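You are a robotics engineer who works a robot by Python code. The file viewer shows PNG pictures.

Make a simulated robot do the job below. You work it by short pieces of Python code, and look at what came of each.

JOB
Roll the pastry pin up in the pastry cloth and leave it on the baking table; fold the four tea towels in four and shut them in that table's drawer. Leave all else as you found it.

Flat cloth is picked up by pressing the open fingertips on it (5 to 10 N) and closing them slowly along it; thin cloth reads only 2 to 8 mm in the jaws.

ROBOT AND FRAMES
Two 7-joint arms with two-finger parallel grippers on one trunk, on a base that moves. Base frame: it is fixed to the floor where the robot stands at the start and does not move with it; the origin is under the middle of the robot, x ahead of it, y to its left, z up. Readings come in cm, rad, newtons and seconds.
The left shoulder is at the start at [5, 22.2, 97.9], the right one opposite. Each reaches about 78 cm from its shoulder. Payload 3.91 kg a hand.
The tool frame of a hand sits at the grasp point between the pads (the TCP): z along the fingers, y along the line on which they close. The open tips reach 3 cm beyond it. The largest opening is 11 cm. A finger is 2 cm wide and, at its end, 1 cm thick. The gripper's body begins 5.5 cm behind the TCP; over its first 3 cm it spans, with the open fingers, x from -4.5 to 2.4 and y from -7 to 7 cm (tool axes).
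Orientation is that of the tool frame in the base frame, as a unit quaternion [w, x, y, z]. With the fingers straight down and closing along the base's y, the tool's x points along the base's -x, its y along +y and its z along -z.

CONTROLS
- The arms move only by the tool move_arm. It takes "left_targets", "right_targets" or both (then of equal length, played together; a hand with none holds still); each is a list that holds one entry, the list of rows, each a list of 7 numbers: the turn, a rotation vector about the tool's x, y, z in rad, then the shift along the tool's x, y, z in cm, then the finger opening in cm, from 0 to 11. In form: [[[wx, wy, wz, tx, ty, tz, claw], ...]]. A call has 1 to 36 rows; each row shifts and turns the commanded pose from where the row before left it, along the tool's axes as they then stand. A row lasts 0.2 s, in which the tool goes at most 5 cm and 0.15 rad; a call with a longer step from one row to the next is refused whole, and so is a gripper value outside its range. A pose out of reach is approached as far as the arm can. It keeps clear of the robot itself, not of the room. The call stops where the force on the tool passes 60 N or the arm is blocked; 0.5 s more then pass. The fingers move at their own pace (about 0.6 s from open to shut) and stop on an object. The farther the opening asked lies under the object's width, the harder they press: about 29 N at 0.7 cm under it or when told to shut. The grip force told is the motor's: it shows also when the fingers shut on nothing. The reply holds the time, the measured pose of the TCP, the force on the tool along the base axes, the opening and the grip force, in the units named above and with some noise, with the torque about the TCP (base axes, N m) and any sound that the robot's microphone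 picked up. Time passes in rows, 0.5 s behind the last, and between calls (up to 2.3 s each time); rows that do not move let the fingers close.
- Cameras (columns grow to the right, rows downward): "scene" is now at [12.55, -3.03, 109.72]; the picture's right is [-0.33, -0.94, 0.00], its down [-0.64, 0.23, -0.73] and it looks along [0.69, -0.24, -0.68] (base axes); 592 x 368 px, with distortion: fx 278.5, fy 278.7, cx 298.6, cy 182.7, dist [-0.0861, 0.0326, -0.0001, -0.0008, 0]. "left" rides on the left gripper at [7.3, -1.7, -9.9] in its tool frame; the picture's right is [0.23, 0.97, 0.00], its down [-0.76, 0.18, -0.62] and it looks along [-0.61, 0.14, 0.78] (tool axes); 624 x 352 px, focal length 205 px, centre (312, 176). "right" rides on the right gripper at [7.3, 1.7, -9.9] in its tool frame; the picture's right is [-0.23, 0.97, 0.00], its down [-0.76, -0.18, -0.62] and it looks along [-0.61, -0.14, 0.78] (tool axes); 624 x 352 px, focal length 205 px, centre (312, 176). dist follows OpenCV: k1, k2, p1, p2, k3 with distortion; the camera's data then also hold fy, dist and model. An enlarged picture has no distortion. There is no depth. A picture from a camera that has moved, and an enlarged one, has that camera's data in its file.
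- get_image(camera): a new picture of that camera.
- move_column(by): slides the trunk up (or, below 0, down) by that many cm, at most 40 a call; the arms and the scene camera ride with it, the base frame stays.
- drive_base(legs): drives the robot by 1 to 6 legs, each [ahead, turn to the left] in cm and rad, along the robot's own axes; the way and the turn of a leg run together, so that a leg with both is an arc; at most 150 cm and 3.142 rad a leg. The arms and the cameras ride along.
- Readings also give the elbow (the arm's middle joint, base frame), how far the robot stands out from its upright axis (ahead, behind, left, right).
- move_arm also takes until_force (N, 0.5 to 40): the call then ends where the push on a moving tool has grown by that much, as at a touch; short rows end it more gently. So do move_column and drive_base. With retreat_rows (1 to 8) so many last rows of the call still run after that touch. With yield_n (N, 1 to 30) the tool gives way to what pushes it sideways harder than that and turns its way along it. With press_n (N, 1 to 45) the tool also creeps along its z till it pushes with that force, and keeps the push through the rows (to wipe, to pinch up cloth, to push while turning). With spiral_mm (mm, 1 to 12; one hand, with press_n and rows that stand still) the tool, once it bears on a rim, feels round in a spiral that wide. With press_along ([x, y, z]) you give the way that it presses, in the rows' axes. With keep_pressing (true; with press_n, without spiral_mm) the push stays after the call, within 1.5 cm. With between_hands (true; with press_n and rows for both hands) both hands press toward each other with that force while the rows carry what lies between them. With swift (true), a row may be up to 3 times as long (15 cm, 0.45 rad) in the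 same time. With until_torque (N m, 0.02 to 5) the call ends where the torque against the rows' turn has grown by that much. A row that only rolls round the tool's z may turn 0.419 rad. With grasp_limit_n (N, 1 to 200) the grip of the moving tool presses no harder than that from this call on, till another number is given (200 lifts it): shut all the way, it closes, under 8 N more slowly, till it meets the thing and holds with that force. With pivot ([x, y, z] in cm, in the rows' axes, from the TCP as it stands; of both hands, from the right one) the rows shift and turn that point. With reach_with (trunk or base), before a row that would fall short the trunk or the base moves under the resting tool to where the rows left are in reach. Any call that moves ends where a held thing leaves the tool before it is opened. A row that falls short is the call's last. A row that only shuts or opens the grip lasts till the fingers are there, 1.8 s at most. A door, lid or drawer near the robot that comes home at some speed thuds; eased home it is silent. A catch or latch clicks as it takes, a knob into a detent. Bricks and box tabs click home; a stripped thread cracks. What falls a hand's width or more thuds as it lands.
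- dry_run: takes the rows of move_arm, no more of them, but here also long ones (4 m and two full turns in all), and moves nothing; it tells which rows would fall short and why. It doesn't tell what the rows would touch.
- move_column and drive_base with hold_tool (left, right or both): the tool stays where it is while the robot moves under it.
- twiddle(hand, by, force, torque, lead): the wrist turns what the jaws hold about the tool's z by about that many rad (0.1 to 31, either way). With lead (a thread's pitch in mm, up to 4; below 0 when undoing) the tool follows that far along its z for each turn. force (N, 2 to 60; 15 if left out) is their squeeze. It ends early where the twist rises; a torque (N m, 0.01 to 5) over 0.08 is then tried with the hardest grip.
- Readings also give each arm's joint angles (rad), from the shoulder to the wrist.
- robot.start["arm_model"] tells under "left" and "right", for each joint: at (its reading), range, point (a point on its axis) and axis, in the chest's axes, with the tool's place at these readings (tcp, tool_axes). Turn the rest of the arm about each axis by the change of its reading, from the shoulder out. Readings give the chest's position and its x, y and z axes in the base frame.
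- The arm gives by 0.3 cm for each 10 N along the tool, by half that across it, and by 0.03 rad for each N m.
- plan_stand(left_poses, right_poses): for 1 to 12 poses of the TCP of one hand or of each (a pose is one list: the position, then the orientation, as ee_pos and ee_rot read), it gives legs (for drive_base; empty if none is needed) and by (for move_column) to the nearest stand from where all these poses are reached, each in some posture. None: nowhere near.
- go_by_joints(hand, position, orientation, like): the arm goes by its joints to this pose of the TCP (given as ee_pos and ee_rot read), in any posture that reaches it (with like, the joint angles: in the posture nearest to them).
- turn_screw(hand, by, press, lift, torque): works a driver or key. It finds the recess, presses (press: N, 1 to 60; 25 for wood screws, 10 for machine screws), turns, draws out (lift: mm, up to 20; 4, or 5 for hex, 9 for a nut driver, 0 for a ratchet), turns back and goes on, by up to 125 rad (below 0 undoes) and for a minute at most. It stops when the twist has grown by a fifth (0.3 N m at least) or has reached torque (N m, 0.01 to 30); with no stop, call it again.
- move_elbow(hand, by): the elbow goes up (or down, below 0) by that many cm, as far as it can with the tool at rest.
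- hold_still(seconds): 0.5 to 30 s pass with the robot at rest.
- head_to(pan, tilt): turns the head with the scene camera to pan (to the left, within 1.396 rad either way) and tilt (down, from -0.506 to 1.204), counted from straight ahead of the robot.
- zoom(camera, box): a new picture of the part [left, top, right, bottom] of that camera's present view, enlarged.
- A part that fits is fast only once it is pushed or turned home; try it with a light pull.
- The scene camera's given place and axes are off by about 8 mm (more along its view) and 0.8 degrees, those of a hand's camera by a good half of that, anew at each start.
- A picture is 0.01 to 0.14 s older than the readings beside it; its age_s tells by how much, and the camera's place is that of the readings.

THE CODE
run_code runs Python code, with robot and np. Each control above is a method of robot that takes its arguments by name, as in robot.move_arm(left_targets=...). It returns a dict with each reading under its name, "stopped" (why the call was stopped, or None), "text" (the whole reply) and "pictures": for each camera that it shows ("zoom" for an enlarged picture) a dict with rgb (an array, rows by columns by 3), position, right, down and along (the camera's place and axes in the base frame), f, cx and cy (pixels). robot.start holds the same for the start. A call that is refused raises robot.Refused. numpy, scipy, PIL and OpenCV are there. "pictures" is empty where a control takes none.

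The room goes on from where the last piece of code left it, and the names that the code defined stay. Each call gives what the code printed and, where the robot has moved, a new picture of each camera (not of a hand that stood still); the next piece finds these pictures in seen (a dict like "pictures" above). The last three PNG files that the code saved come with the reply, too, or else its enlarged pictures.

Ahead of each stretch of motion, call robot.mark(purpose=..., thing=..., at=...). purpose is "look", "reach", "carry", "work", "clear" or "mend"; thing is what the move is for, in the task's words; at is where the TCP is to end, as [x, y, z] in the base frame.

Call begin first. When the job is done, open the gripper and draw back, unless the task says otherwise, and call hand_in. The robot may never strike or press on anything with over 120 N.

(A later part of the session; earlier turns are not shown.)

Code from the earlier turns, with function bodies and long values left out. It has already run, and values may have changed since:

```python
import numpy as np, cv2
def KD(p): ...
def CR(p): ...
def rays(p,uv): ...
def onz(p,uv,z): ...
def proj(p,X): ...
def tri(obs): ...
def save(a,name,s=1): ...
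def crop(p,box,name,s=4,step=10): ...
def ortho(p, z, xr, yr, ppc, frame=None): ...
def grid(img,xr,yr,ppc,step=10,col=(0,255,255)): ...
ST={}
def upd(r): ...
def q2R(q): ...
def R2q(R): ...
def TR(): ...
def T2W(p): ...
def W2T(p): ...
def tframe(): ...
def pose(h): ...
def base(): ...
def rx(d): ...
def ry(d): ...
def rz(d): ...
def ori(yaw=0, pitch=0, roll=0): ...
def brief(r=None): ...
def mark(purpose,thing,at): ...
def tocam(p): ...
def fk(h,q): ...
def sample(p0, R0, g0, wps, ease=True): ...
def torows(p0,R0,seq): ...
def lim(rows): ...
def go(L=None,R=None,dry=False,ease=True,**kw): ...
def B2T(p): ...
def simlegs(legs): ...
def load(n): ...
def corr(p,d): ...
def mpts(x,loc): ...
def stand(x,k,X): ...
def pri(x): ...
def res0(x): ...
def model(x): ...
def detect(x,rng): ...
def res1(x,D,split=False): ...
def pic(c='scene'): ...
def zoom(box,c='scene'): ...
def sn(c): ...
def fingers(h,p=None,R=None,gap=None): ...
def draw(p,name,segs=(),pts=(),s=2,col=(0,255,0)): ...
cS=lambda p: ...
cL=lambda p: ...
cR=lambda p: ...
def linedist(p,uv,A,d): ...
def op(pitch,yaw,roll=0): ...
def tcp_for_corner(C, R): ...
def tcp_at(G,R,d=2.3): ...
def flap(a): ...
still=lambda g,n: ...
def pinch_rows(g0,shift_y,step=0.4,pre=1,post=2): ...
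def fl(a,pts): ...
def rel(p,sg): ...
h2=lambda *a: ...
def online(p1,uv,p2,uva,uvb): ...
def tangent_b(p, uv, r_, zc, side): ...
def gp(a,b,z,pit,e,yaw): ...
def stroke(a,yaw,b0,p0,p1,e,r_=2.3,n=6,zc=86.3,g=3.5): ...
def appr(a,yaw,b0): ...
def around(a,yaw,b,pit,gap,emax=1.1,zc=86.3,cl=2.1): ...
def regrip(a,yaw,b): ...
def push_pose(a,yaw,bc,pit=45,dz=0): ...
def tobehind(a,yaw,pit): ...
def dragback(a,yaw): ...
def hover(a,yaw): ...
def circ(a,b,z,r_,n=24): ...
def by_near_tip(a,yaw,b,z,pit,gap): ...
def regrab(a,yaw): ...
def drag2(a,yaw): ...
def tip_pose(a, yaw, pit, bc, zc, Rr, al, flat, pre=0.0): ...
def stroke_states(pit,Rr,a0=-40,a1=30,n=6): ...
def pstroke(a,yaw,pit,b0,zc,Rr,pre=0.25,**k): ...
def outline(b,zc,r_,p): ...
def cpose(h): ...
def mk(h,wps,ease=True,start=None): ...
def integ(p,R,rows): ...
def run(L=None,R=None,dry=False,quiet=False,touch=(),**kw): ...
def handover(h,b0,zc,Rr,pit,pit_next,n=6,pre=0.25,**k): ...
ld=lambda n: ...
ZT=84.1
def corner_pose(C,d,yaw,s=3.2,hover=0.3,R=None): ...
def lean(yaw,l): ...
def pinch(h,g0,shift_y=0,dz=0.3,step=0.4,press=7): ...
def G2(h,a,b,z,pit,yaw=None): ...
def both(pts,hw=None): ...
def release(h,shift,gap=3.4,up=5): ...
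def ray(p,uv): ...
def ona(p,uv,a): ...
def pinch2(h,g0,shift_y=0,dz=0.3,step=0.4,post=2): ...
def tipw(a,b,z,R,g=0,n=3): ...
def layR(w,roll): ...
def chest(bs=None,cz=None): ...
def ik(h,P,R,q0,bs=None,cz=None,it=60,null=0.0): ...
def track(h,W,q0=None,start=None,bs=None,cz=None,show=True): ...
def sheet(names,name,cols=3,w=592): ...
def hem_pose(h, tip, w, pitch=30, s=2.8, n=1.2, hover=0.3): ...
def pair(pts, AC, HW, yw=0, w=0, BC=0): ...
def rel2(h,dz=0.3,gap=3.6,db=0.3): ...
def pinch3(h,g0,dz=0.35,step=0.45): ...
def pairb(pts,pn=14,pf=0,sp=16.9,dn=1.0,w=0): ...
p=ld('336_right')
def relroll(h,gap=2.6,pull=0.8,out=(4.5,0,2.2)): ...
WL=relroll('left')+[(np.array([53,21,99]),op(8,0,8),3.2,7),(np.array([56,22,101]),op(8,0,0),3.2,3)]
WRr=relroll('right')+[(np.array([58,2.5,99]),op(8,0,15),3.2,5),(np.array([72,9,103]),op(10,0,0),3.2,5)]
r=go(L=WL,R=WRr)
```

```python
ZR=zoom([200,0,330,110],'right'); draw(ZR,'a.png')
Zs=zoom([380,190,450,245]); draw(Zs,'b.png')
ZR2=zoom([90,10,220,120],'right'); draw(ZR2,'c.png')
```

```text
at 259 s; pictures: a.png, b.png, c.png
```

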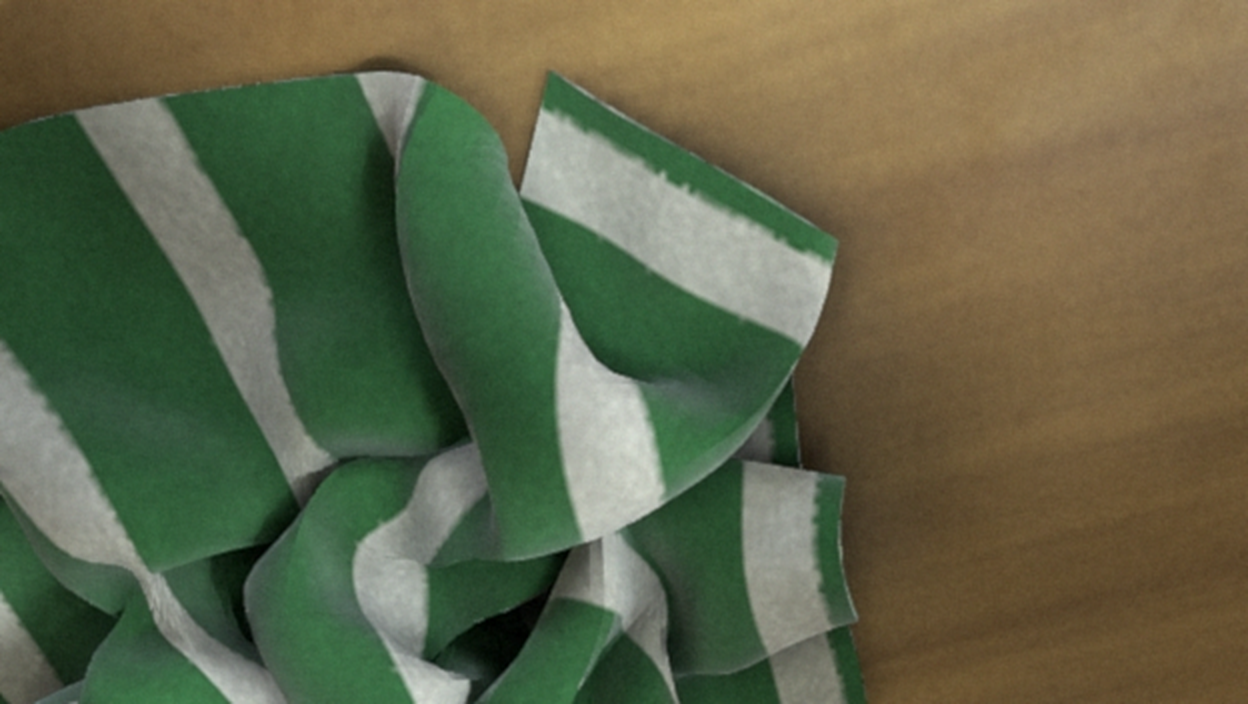

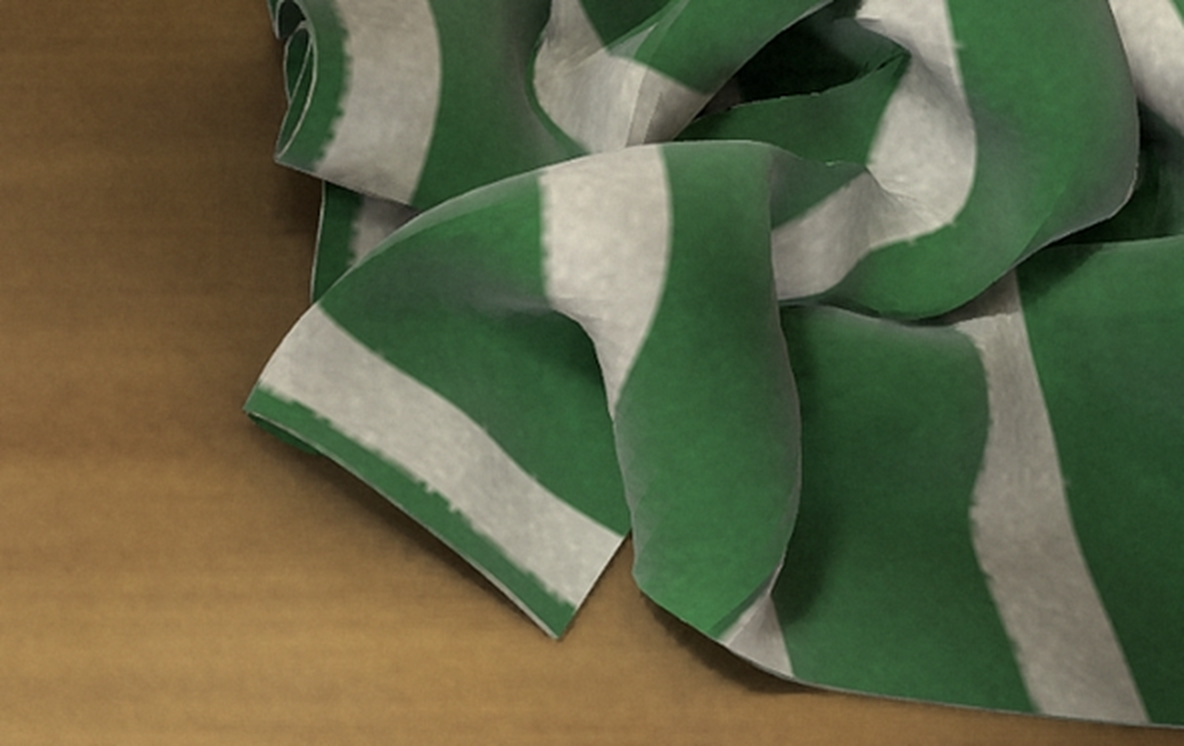

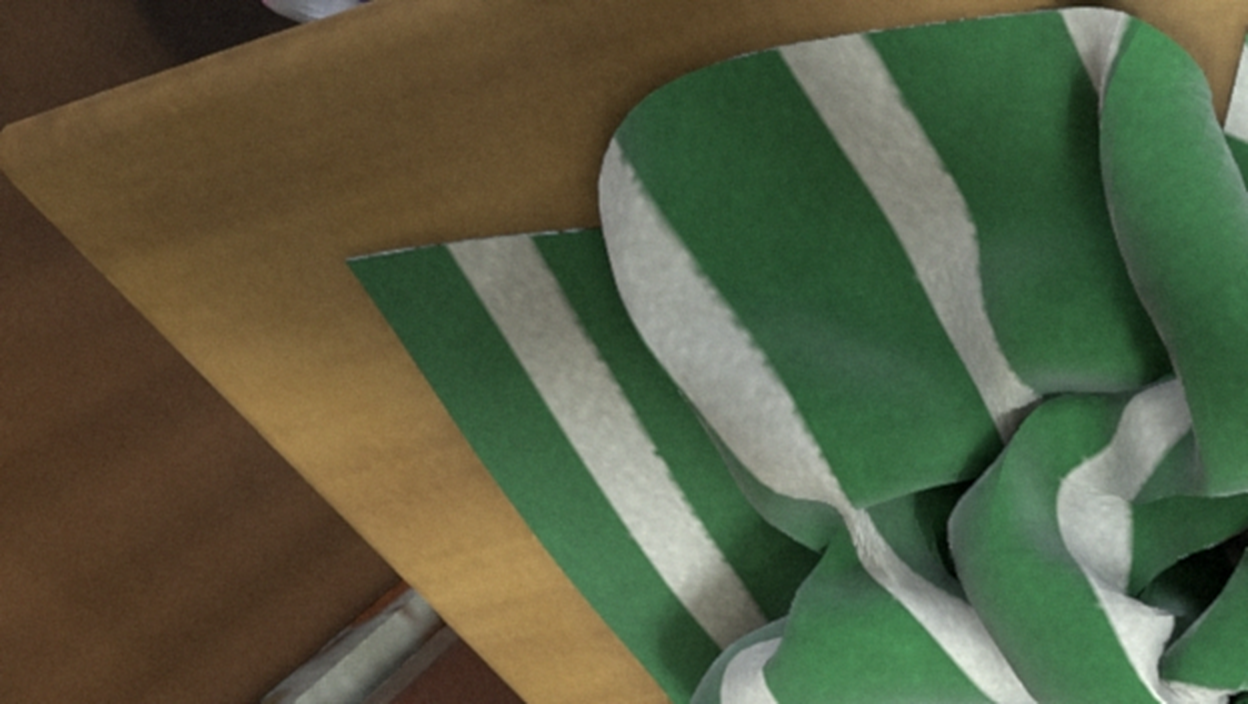

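```python
P336=ld('336_right')
print('tip',tri([(ZR,h2(550,70)),(Zs,h2(558,638)),(P336,(145,116.5))]))
print('side end',tri([(ZR,h2(837,241)),(Zs,h2(246,408)),(P336,(235.5,146.5))]))
print('hem',tri([(ZR,h2(521,193)),(Zs,h2(623,538)),(P336,(148.5,136))]))
print('top',tri([(ZR,h2(665,498)),(Zs,h2(540,172)),(P336,(198,198))]))
print('loop',tri([(ZR,h2(560,305)),(Zs,h2(617,410)),(P336,(162,155))]))
print('NR',onz(ZR2,h2(347,260),84.1),onz(ZR2,h2(595,229),84.1))
```

```text
tip (array([75.87554397,  3.84402086, 83.95546531]), [0.06, 0.08, 0.09])
side end (array([71.826487  ,  6.8925344 , 85.12863473]), [0.02, 0.04, 0.03])
hem (array([77.06120302,  5.26166407, 84.11287943]), [0.06, 0.08, 0.07])
top (array([75.8515072 ,  9.34473278, 87.3865016 ]), [0.17, 0.15, 0.31])
loop (array([77.0967526 ,  6.78512553, 84.80463356]), [0.17, 0.18, 0.18])
NR [93.26975573  3.38660031 84.1       ] [88.60932871  3.99673067 84.1       ]
at 259 s; pictures: none, as the robot has not moved
```

```python
RL=lean(97,16); d=np.array([np.cos(np.radians(97)),np.sin(np.radians(97)),0])
pL=tcp_for_corner(np.array([75.88,3.85,ZT+0.3])+2.3*d+[-0.7,0,0],RL)
pR,RR=hem_pose('right',(93.27,3.39),-7,pitch=28,s=2.35,n=1.2)
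print(pL,pR,np.round(RL,2))
WL=[(np.array([66,13,99]),lean(55,8),2.6,7),(pL+[-1,0,4.5],RL,2.6,6),(pL,RL,2.6,3)]
WRr=[(np.array([86,4.5,100]),op(22,-4),2.7,7),(pR+[0.3,-0.5,4],RR,2.7,6),(pR,RR,2.7,3)]
print(track('left',WL)[1],track('right',WRr)[1])
r=go(L=WL,R=WRr,dry=True)
```

```text
[75.03304872  6.14922925 87.55942244] [91.01972143  4.345898   87.51831434] [[ 0.95  0.12  0.27]
 [ 0.12 -0.99  0.03]
 [ 0.28  0.   -0.96]]
7 [ 1.5  -0.02 -1.68  1.44 -1.53  1.35 -0.72] 0.0 0.0 [ 36.  10. 121.]
13 [ 1.35 -0.2  -1.81  1.47 -1.86  1.1   0.31] 0.0 0.0 [ 41.   8. 117.]
16 [ 1.26 -0.26 -1.88  1.35 -1.91  1.02  0.27] 0.0 0.0 [ 42.   7. 114.]
7 [ 2.28  1.72 -2.54  2.48 -2.1   1.24 -2.2 ] 1.8 0.03 [107. -22. 120.]
13 [ 1.86  1.83 -2.54  2.4  -2.62  0.9  -2.07] 0.0 0.0 [106. -26. 120.]
16 [ 1.67  1.61 -2.54  2.29 -2.83  0.79 -1.73] 0.1 0.0 [107. -20. 122.]
4.034387317762661e-07 2.9474466753184965
[(16, 2.48, 0.166), (16, 2.62, 0.037)]
right hand would fall short: row 4, 5, 6, 7, 8, 9, 10, 11 (row 4: joint 4 at its end (1 is at the shoulder); short by 1.8 cm and 0.035 rad; another posture of the arm reaches the last pose; with reach_with the robot looks for a place from which the rows are in reach)
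at 259 s; pictures: scene
```

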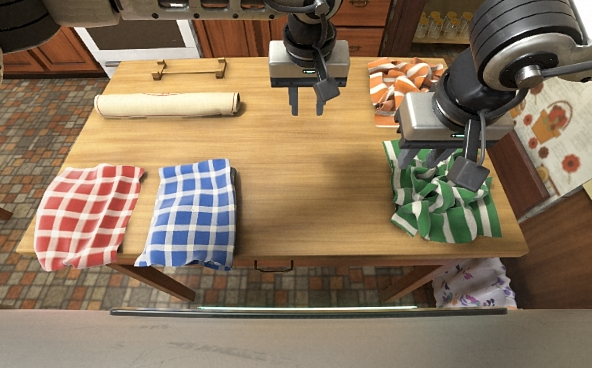

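```python
rng=np.random.default_rng(0)
def family(h,P,R,bs=None,cz=None,n=40):
    q0=np.array(ST[h+'_joint angles']); out=[]
    for k in range(n):
        q,ep,er,el=ik(h,P,R,q0+rng.normal(size=7)*[0.9,0.6,0.9,0.1,0.4,0.2,0.4],bs,cz,it=80)
        if ep<0.1 and er<0.01 and q[5]>0: out.append((el,q))
    out.sort(key=lambda x:x[0][2]); return out
for pt in (28,12,0):
    P,R=hem_pose('right',(93.27,3.39),-7,pitch=pt,s=2.35,n=1.2)
    f=family('right',P,R); print(pt)
    for el,q in f[::max(1,len(f)//7)]: print('  ',np.round(el),np.round(q,2))
```

```text
28
   [ 96. -33. 104.] [-0.66  0.65  0.27  2.29 -2.64  1.18 -2.75]
   [107. -20. 122.] [ 1.67  1.61 -2.54  2.29 -2.83  0.79 -1.73]
   [107. -20. 122.] [ 1.67  1.61 -2.54  2.29 -2.83  0.79 -1.73]
   [107. -20. 122.] [ 1.67  1.61 -2.54  2.29 -2.83  0.79 -1.73]
   [107. -20. 122.] [ 1.67  1.61 -2.54  2.29 -2.83  0.79 -1.73]
   [107. -20. 122.] [ 1.67  1.61 -2.54  2.29 -2.83  0.79 -1.73]
   [107. -20. 122.] [ 1.67  1.61 -2.54  2.29 -2.83  0.79 -1.73]
   [107. -20. 122.] [ 1.67  1.61 -2.54  2.29 -2.83  0.79 -1.73]
12
   [101. -26. 106.] [-0.42  0.9   0.1   2.18 -2.39  1.44 -2.61]
   [107. -18. 121.] [ 0.59  1.51 -1.26  2.18 -2.24  0.95 -2.13]
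   [107. -17. 121.] [ 0.71  1.51 -1.39  2.18 -2.24  0.94 -2.13]
   [107. -17. 122.] [ 1.2   1.51 -1.9   2.18 -2.24  0.92 -2.1 ]
   [107. -17. 122.] [ 1.33  1.51 -2.03  2.18 -2.24  0.91 -2.1 ]
   [107. -16. 123.] [ 1.73  1.49 -2.44  2.18 -2.24  0.88 -2.07]
   [107. -16. 123.] [ 1.81  1.48 -2.53  2.18 -2.24  0.87 -2.06]
   [107. -16. 123.] [ 1.81  1.48 -2.54  2.18 -2.24  0.87 -2.06]
0
   [ 96. -23. 101.] [-0.21  0.68  0.13  2.07 -2.43  1.83 -2.8 ]
   [106. -15. 121.] [ 1.1   1.44 -1.71  2.07 -1.95  1.08 -2.29]
   [106. -14. 121.] [ 1.37  1.43 -2.    2.07 -1.94  1.04 -2.27]
   [106. -14. 122.] [ 1.54  1.41 -2.19  2.07 -1.93  1.02 -2.26]
   [106. -13. 123.] [ 1.66  1.4  -2.32  2.07 -1.92  0.99 -2.25]
   [106. -13. 124.] [ 1.84  1.36 -2.53  2.07 -1.9   0.94 -2.23]
   [106. -13. 124.] [ 1.84  1.36 -2.54  2.07 -1.9   0.94 -2.23]
   [106. -13. 124.] [ 1.84  1.36 -2.54  2.07 -1.9   0.94 -2.23]
at 259 s; pictures: none, as the robot has not moved
```

```python
mark('reach','green tea towel',(72,3,103))
r=upd(robot.drive_base(legs=[[-6.5,0]])); brief(r)
WL=[(np.array([66,10,99]),lean(52,8),2.6,7),(pL+[-1,0,4.5],RL,2.6,7),(pL,RL,2.6,3)]
WRr=[(np.array([85,4,100]),op(18,-4),2.7,7),(pR+[0.3,-0.5,4],RR,2.7,7),(pR,RR,2.7,3)]
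print(track('left',WL)[1],track('right',WRr)[1])
r=go(L=WL,R=WRr,dry=True)
ZR=pic('right'); print(onz(pic('scene'),(0,0),84)[:0])
```

```text
stopped=None stops so far: 1, the hardest at 64 N
l p=[56.0, 15.8, 101.0] z=[-0.0, 0.14, -0.99] y=[-1.0, -0.0, 0.0] gap=3.21 gf=0.1 F=[-1.9, -0.7, 0.9] q=[1.62, 0.19, -1.75, 1.5, -1.65, 1.37, -1.81] el=[29.0, 4.0, 124.0]
r p=[71.9, 2.7, 103.1] z=[0.01, 0.17, -0.98] y=[-1.0, -0.0, -0.01] gap=3.21 gf=0.1 F=[-0.3, -1.7, 0.4] q=[1.83, 0.89, -1.92, 2.36, -1.74, 1.34, -1.67] el=[99.0, -6.0, 128.0]
base=[54.59, -31.545, 0.0] chestz=123.5 t=260.7 out=[50.0, 29.0, 32.0, 51.0]
7 [ 1.5  -0.07 -1.67  1.26 -1.5   1.37 -0.91] 0.0 0.0 [ 37.   3. 121.]
14 [ 1.35 -0.23 -1.78  1.23 -1.74  1.07  0.05] 0.0 0.0 [ 41.   1. 117.]
17 [ 1.25 -0.29 -1.83  1.08 -1.77  1.01 -0.01] 0.0 0.0 [ 43.   0. 114.]
7 [ 1.81  1.44 -2.05  2.35 -1.99  1.19 -2.08] 0.0 0.0 [106. -21. 124.]
14 [ 1.62  1.55 -2.24  2.23 -2.5   0.84 -1.94] 0.0 0.0 [107. -24. 122.]
17 [ 1.53  1.43 -2.3   2.13 -2.66  0.75 -1.75] 0.0 0.0 [106. -21. 122.]
1.6817371226760838e-07 8.146508264675325e-08
[(17, 1.95, 0.157), (17, 2.32, 0.035)]
every row is in reach
[]
at 261 s; pictures: scene, right, left
```

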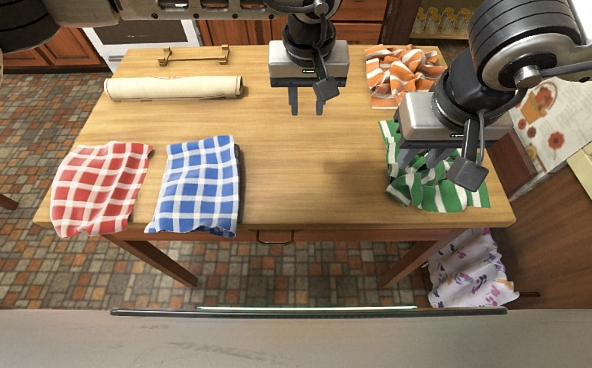

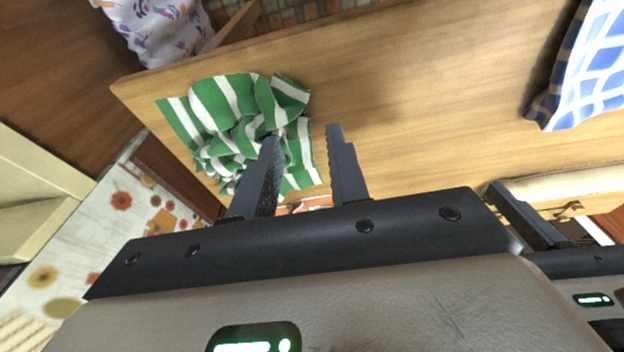

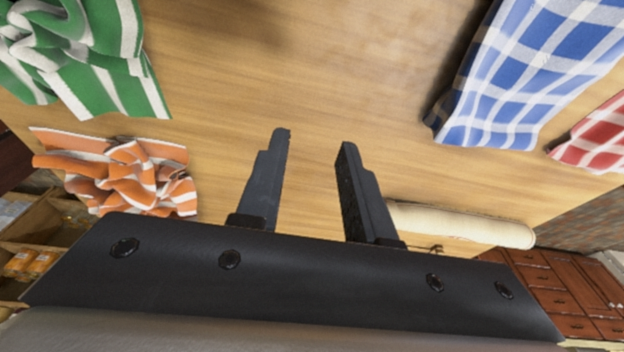

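```python
print(onz(ZR,(274.5,73),84.0),onz(ZR,(155.5,99),84.1))
WL=[(np.array([66,10,99]),lean(47,8),2.6,7),(pL+[-1,0,4.5],RL,2.6,8),(pL,RL,2.6,3)]
WRr=[(np.array([85,4.5,99]),op(18,-4),2.7,7),(pR+[0.3,-0.5,4],RR,2.7,8),(pR,RR,2.7,3)]
print(lim(mk('left',WL)))
mark('reach','green tea towel',pL)
r=go(L=WL,R=WRr)
draw(zoom([200,40,420,200],'left'),'a.png'); draw(zoom([200,40,420,200],'right'),'b.png')
```

```text
[75.89463972  3.93168299 84.        ] [92.92094421  3.27010981 84.1       ]
(18, 1.96, 0.147)
stopped=None left joints allow a turn about the tool's z of: [2.967, -3.316] | right joints allow a turn about the tool's z of: [4.712, -1.222] | stops so far: 1, the hardest at 64 N
l p=[75.0, 6.0, 87.6] z=[0.28, 0.04, -0.96] y=[0.12, -0.99, -0.0] gap=2.62 gf=0.0 F=[-2.9, -1.9, 2.8] q=[1.25, -0.27, -1.83, 1.13, -1.79, 1.01, 0.02] el=[42.0, 1.0, 114.0]
r p=[91.0, 4.3, 87.5] z=[0.05, 0.46, -0.88] y=[-0.99, 0.12, 0.0] gap=2.62 gf=0.1 F=[2.0, -2.3, 1.4] q=[1.42, 1.44, -2.19, 2.14, -2.66, 0.77, -1.75] el=[107.0, -21.0, 122.0]
base=[54.591, -31.577, 0.0] chestz=123.5 t=264.9 out=[43.0, 29.0, 29.0, 58.0]
at 265 s; pictures: scene, right, left, a.png, b.png
```

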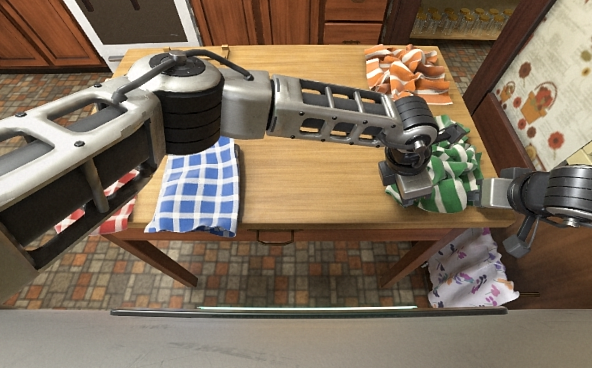

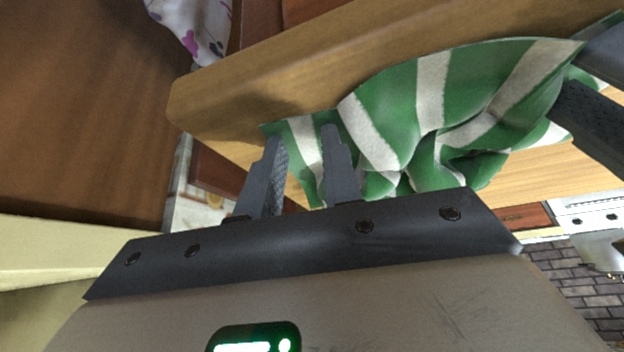

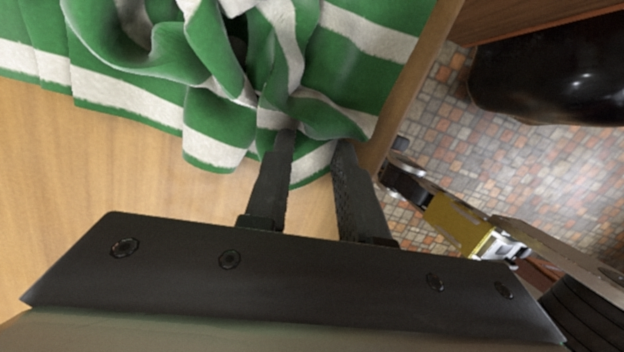

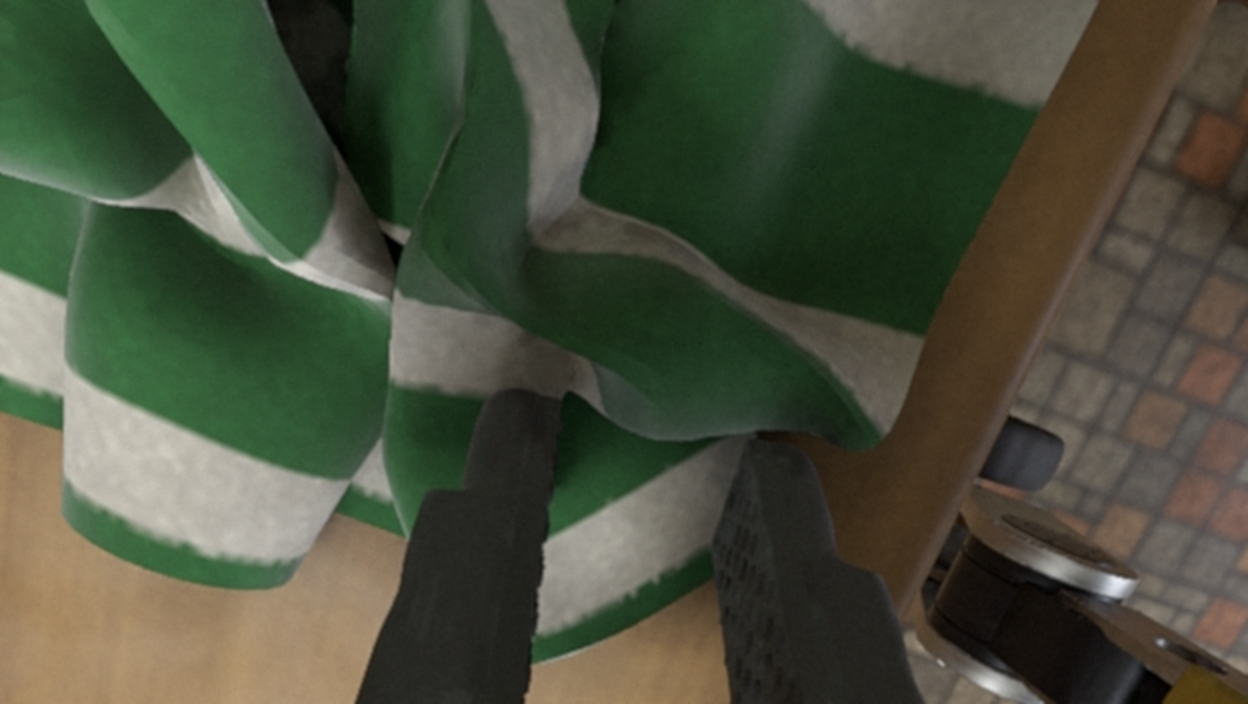

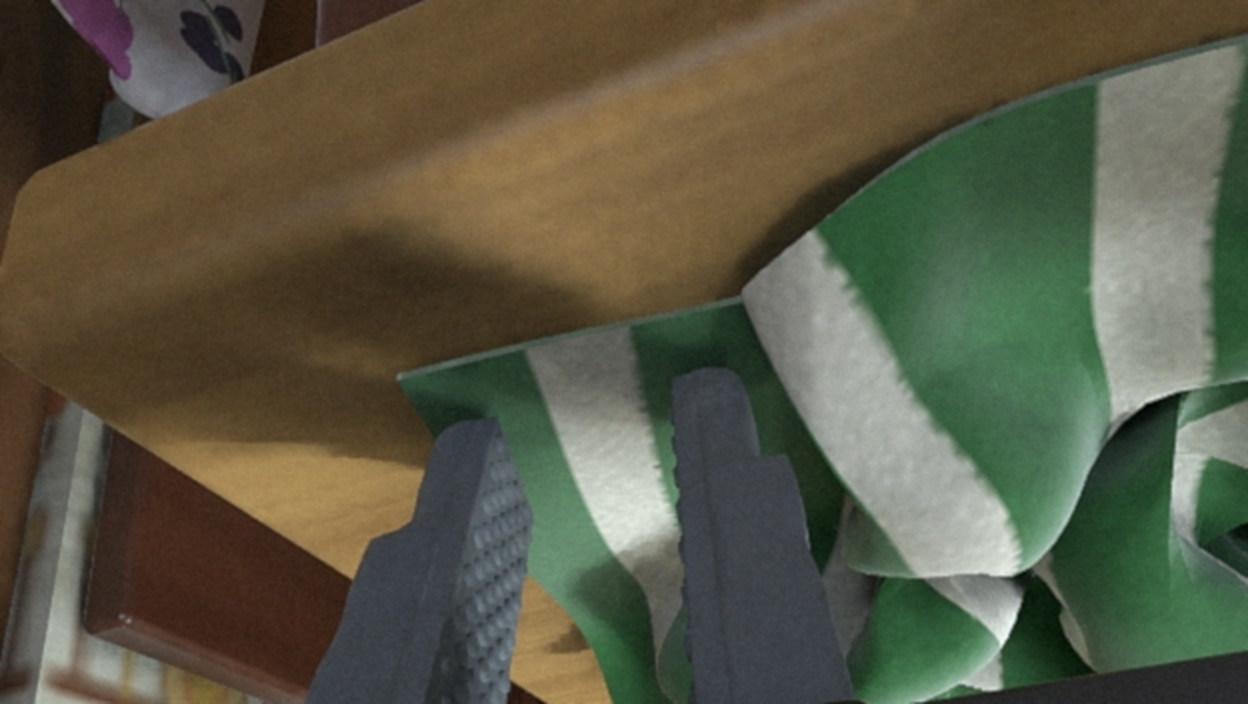

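```python
def pinch4(h,g0,shift_y=0,dz=0.35,step=0.4):
    rows,dn=pinch3(h,g0,dz,step); gp=g0
    for r_ in rows[2:]:
        g=max(r_[6],0.2); r_[4]=float(shift_y*(gp-g)/(g0-0.2)); gp=g
    return rows,dn
rl,_=pinch4('left',2.6,-1.2); rr,_=pinch4('right',2.6,0); print(np.round(rl,2))
mark('work','green tea towel',pL)
r=run(L=rl,R=rr,press_n=7)
draw(zoom([200,40,420,200],'left'),'a.png'); draw(zoom([200,40,420,200],'right'),'b.png')
```

```text
[[ 0.    0.    0.   -0.1   0.    0.34  2.6 ]
 [ 0.    0.    0.    0.    0.    0.    2.6 ]
 [ 0.    0.    0.    0.   -0.19  0.    2.23]
 [ 0.    0.    0.    0.   -0.18  0.    1.86]
 [ 0.    0.    0.    0.   -0.19  0.    1.49]
 [ 0.    0.    0.    0.   -0.18  0.    1.12]
 [ 0.    0.    0.    0.   -0.19  0.    0.75]
 [ 0.    0.    0.    0.   -0.28  0.    0.  ]
 [ 0.    0.    0.    0.   -0.    0.    0.  ]]
stopped=None left joints allow a turn about the tool's z of: [2.967, -3.142] | right joints allow a turn about the tool's z of: [4.712, -1.396] | stops so far: 1, the hardest at 64 N
l p=[74.9, 7.1, 87.4] z=[0.28, 0.03, -0.96] y=[0.12, -0.99, -0.0] gap=0.22 gf=28.5 F=[-2.0, -3.0, 6.6] q=[1.24, -0.27, -1.82, 1.07, -1.77, 1.01, -0.04] el=[43.0, 0.0, 114.0]
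r p=[91.0, 4.3, 87.4] z=[0.05, 0.47, -0.88] y=[-0.99, 0.12, 0.0] gap=0.46 gf=15.9 F=[1.0, -3.8, 8.6] q=[1.41, 1.43, -2.19, 2.14, -2.68, 0.76, -1.74] el=[107.0, -21.0, 122.0]
base=[54.591, -31.577, 0.0] chestz=123.5 t=267.0 out=[44.0, 29.0, 29.0, 58.0]
at 267 s; pictures: scene, right, left, a.png, b.png
```

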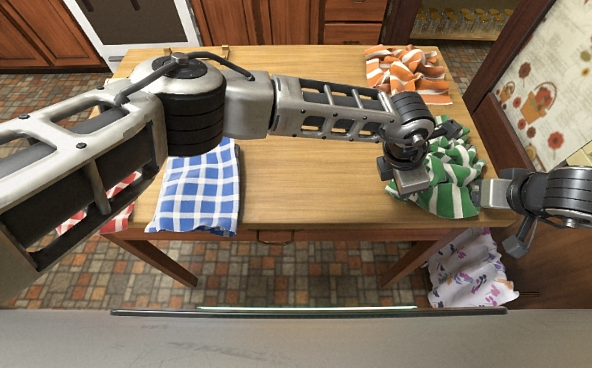

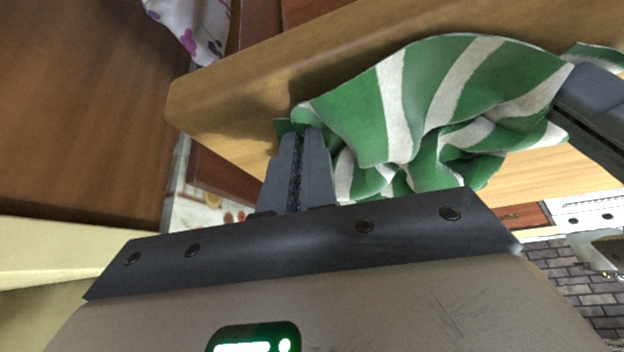

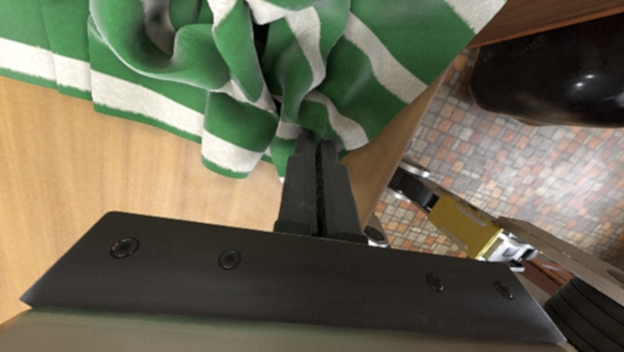

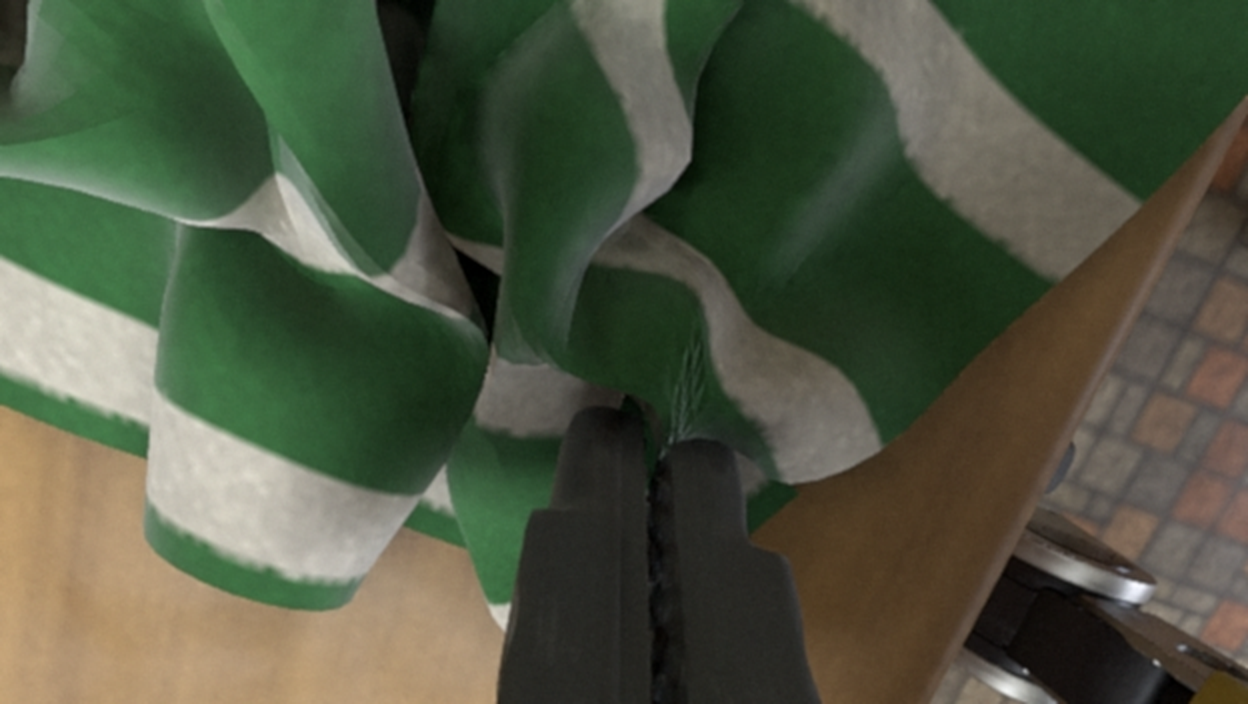

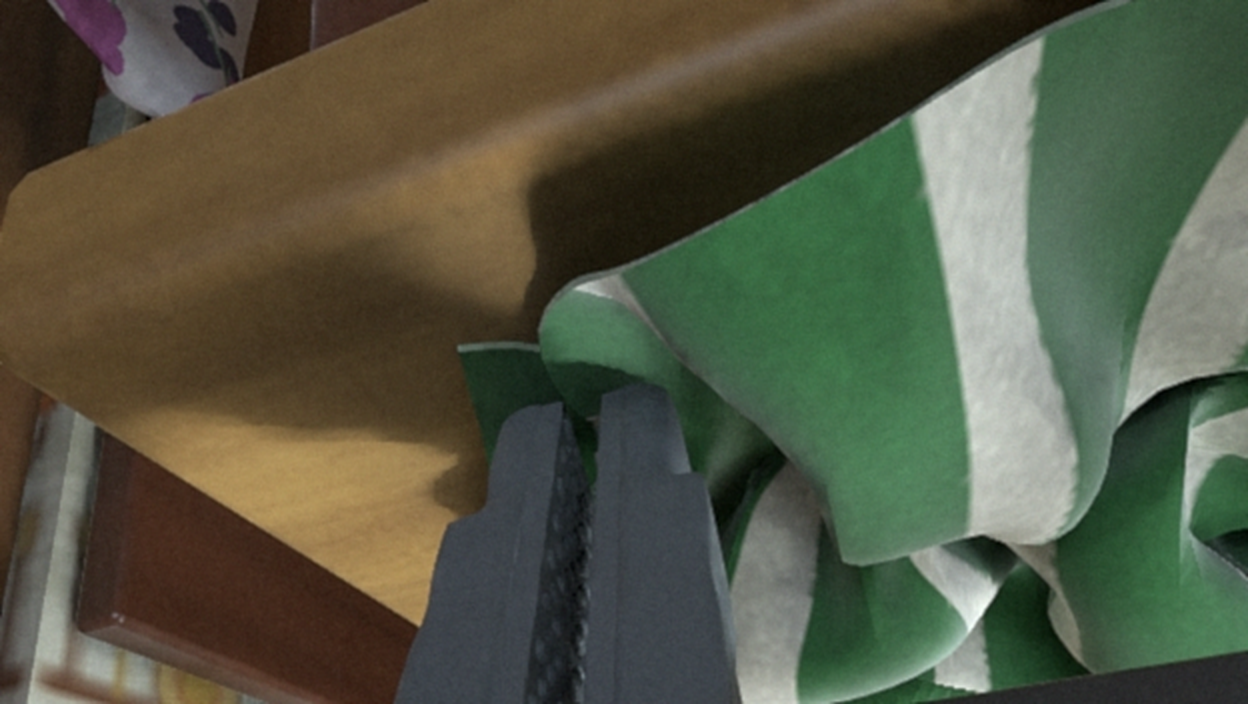

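```python
pl,Rl=pose('left'); pr,Rr_=pose('right')
WL=[(pl+[-0.3,0,1.5],Rl,0,2),(np.array([69,10,94]),lean(75,8),0,4),(np.array([60,15,103]),op(15,50),0,5)]
WRr=[(pr+[-0.2,0.2,1.5],Rr_,0,2),(np.array([87,9,93]),rz(-4)@op(26,0),0,4),(np.array([80,14,103]),op(26,0),0,5)]
r=go(L=WL,R=WRr,dry=True)
if 'every row is in reach' in r['text']:
    mark('work','green tea towel',WL[-1][0])
    r=go(L=WL,R=WRr)
    draw(zoom([180,20,440,200],'left'),'a.png'); draw(zoom([180,20,440,200],'right'),'b.png'); draw(pic('scene'),'s.png')
```

```text
[(11, 3.23, 0.134), (11, 3.17, 0.02)]
every row is in reach
stopped=None left joints allow a turn about the tool's z of: [2.094, -3.84] | right joints allow a turn about the tool's z of: [5.061, -1.047] | stops so far: 1, the hardest at 64 N
l p=[60.1, 15.1, 102.8] z=[-0.0, 0.26, -0.97] y=[-0.64, -0.74, -0.19] gap=0.20 gf=29.3 F=[-1.6, -1.1, 1.3] q=[1.68, 0.08, -1.78, 1.51, -1.71, 1.35, -0.81] el=[32.0, 4.0, 126.0]
r p=[80.1, 14.2, 102.6] z=[0.01, 0.43, -0.9] y=[-1.0, 0.01, -0.0] gap=0.20 gf=28.5 F=[0.1, -1.9, 0.3] q=[1.73, 1.09, -1.89, 2.11, -2.01, 1.17, -2.0] el=[103.0, -11.0, 125.0]
base=[54.591, -31.577, 0.0] chestz=123.5 t=269.9 out=[50.0, 29.0, 29.0, 54.0]
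at 271 s; pictures: scene, right, left, a.png, b.png, s.png
```

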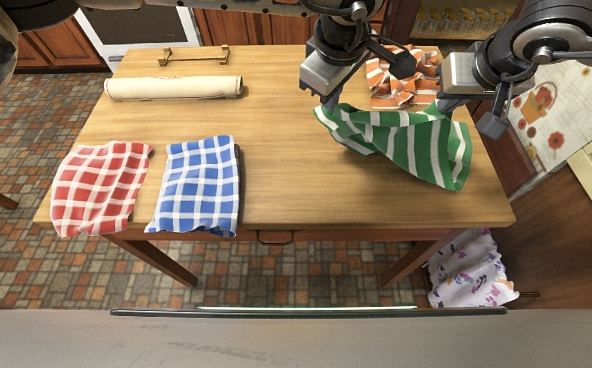

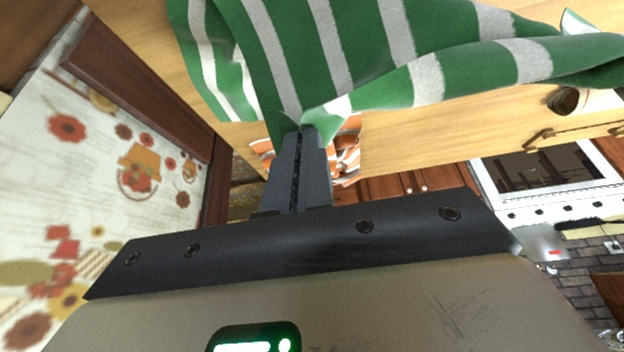

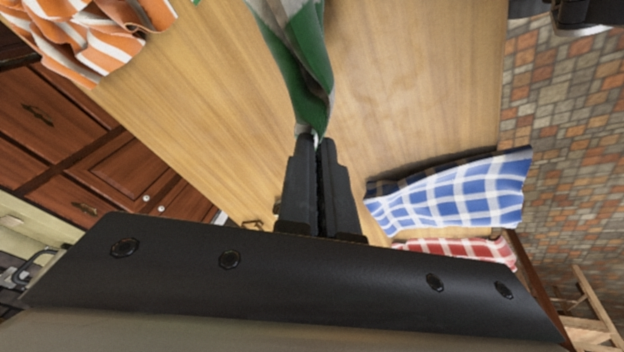

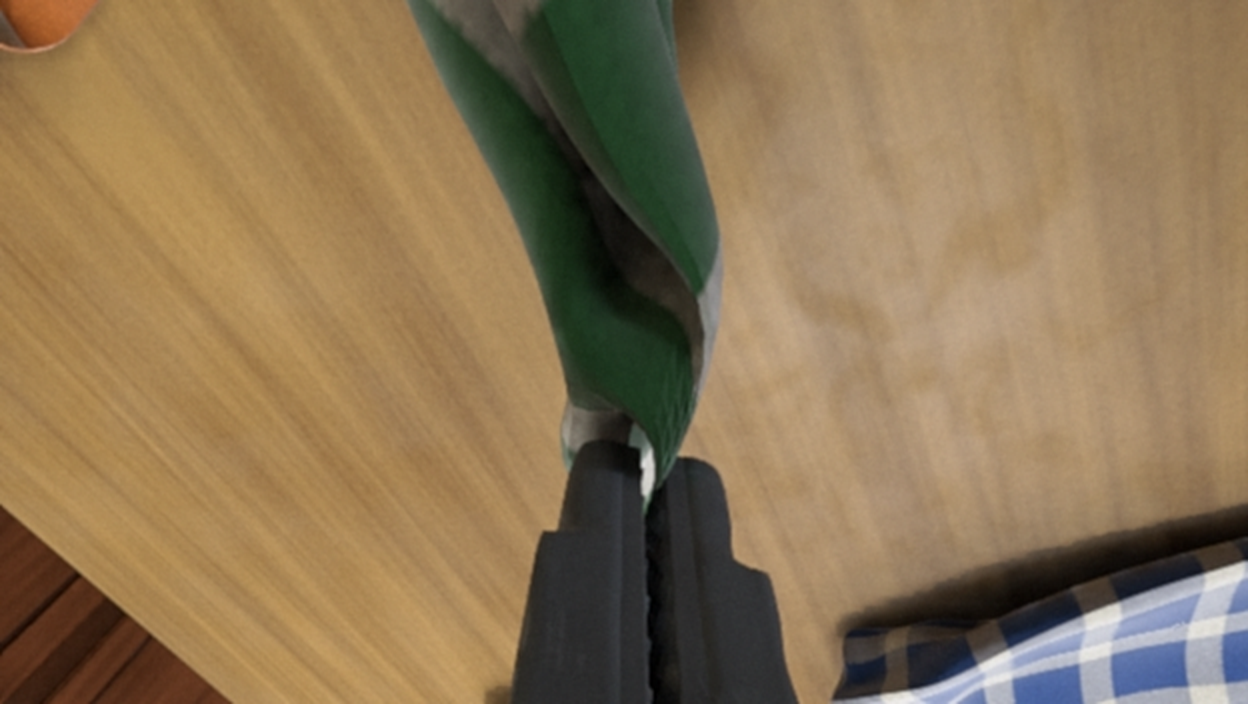

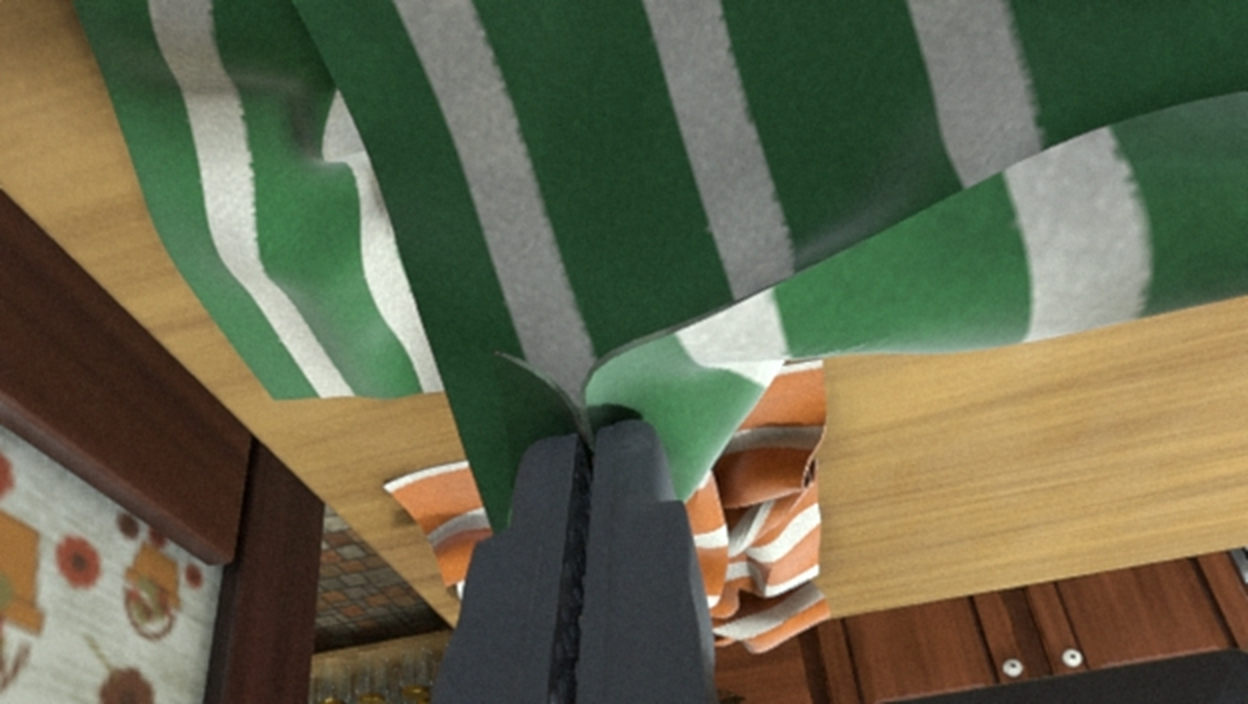

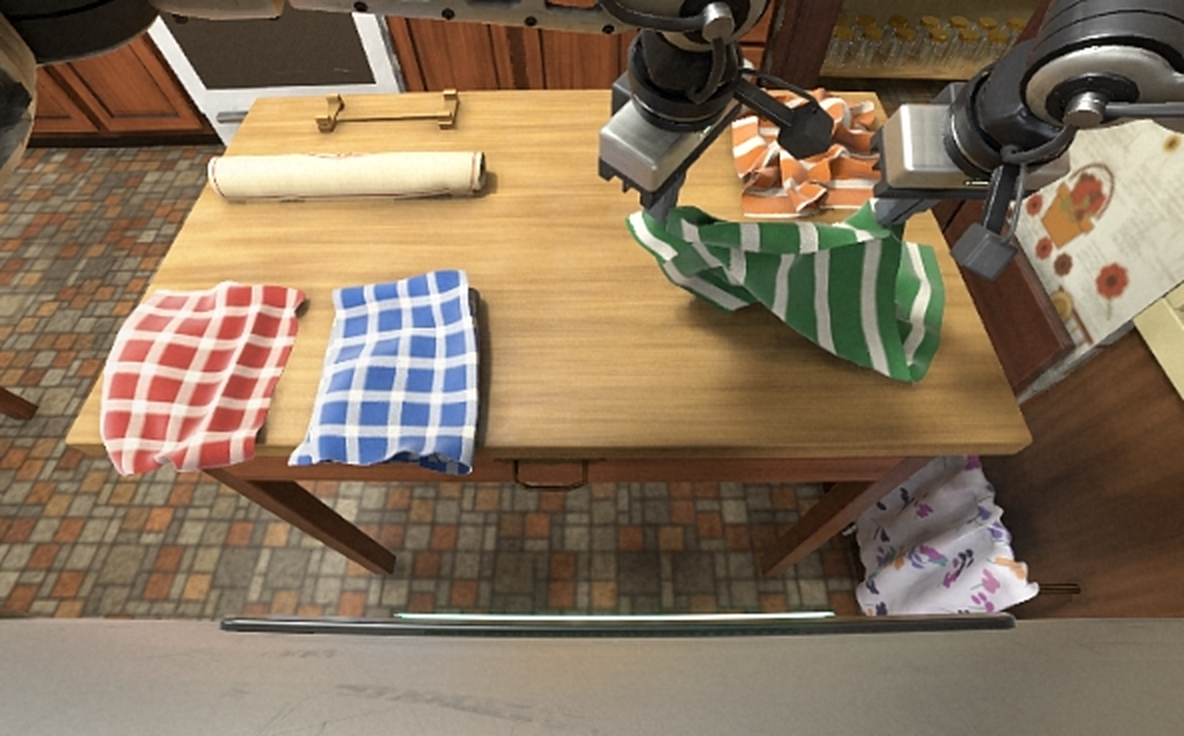

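```python
def pair2(pts,AC,HW,yl=0,pl=0):
    L,Rr=pair(pts,AC,HW); out=[]
    for (P,R,g,n),pt in zip(L,pts):
        G=P+R[:,2]*2.7; R2=op(pt[2]+pl,yl); out.append((G-R2[:,2]*2.7,R2,g,n))
    return out,Rr
UP=[(16,114,36,5,10.5,65),(13,128,45,5,11,61.5),(9,132.5,48,3,11,61)]
WL,WRr=pair2(UP,61,11,yl=45,pl=-3)
print(track('left',WL)[1],track('right',WRr)[1])
r=go(L=WL,R=WRr,dry=True)
if 'every row is in reach' in r['text']:
    mark('work','green tea towel',WL[-1][0])
    r=go(L=WL,R=WRr)
    draw(pic('left'),'a.png'); draw(pic('right'),'b.png'); draw(pic('scene'),'s.png')
```

```text
5 [ 1.97  0.28 -1.7   1.84 -1.78  1.45 -0.78] 0.0 0.0 [ 26.   1. 135.]
10 [ 2.23  0.42 -1.53  1.91 -1.63  1.6  -0.87] 0.0 0.0 [ 22.  -4. 141.]
13 [ 2.34  0.44 -1.45  1.95 -1.54  1.68 -0.84] 0.0 0.0 [ 22.  -7. 143.]
5 [ 1.97  1.01 -1.72  2.18 -1.88  1.36 -1.94] 0.0 0.0 [101. -10. 130.]
10 [ 2.23  0.91 -1.53  2.15 -1.67  1.56 -1.9 ] 0.0 0.0 [ 99. -11. 136.]
13 [ 2.35  0.9  -1.45  2.18 -1.56  1.65 -1.87] 0.0 0.0 [ 99. -12. 138.]
2.1746476144089262e-07 1.0004109394717791e-07
[(13, 3.38, 0.079), (13, 3.31, 0.042)]
left hand would fall short: row 11, 12, 13 (row 11: the arm would meet the robot's body; short by 1.6 cm and 0.017 rad; the last pose is in reach with the trunk moved by -10.0 cm; with reach_with the robot looks for a place from which the rows are in reach)
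at 271 s; pictures: scene
```

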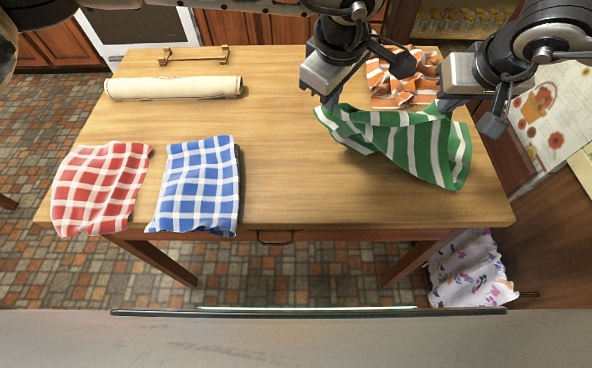

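```python
UP=[(17,114,36,5,10.5,65),(15,128,44,5,11,61.5),(12.5,132.5,46,3,11,61)]
WL,WRr=pair2(UP,61,11,yl=40,pl=-4)
r=go(L=WL,R=WRr,dry=True)
if 'every row is in reach' in r['text']:
    mark('work','green tea towel',WL[-1][0])
    r=go(L=WL,R=WRr)
    draw(pic('left'),'a.png'); draw(pic('right'),'b.png'); draw(pic('scene'),'s.png')
```

```text
[(13, 3.38, 0.084), (13, 3.32, 0.042)]
every row is in reach
stopped=None left joints allow a turn about the tool's z of: [1.92, -4.014] | right joints allow a turn about the tool's z of: [4.887, -1.047] | stops so far: 1, the hardest at 64 N
l p=[50.0, 10.6, 134.6] z=[0.01, 0.67, -0.74] y=[-0.76, -0.48, -0.44] gap=0.24 gf=29.0 F=[3.6, 1.1, 1.1] q=[2.3, 0.44, -1.48, 1.84, -1.55, 1.66, -1.04] el=[22.0, -5.0, 142.0]
r p=[71.8, 10.4, 134.5] z=[-0.01, 0.72, -0.69] y=[-1.0, -0.01, 0.01] gap=0.20 gf=29.1 F=[-3.3, -1.2, -0.3] q=[2.29, 0.84, -1.46, 2.06, -1.59, 1.63, -1.93] el=[98.0, -10.0, 138.0]
base=[54.591, -31.577, 0.0] chestz=123.5 t=273.7 out=[45.0, 29.0, 39.0, 49.0]
at 275 s; pictures: scene, right, left, a.png, b.png, s.png
```

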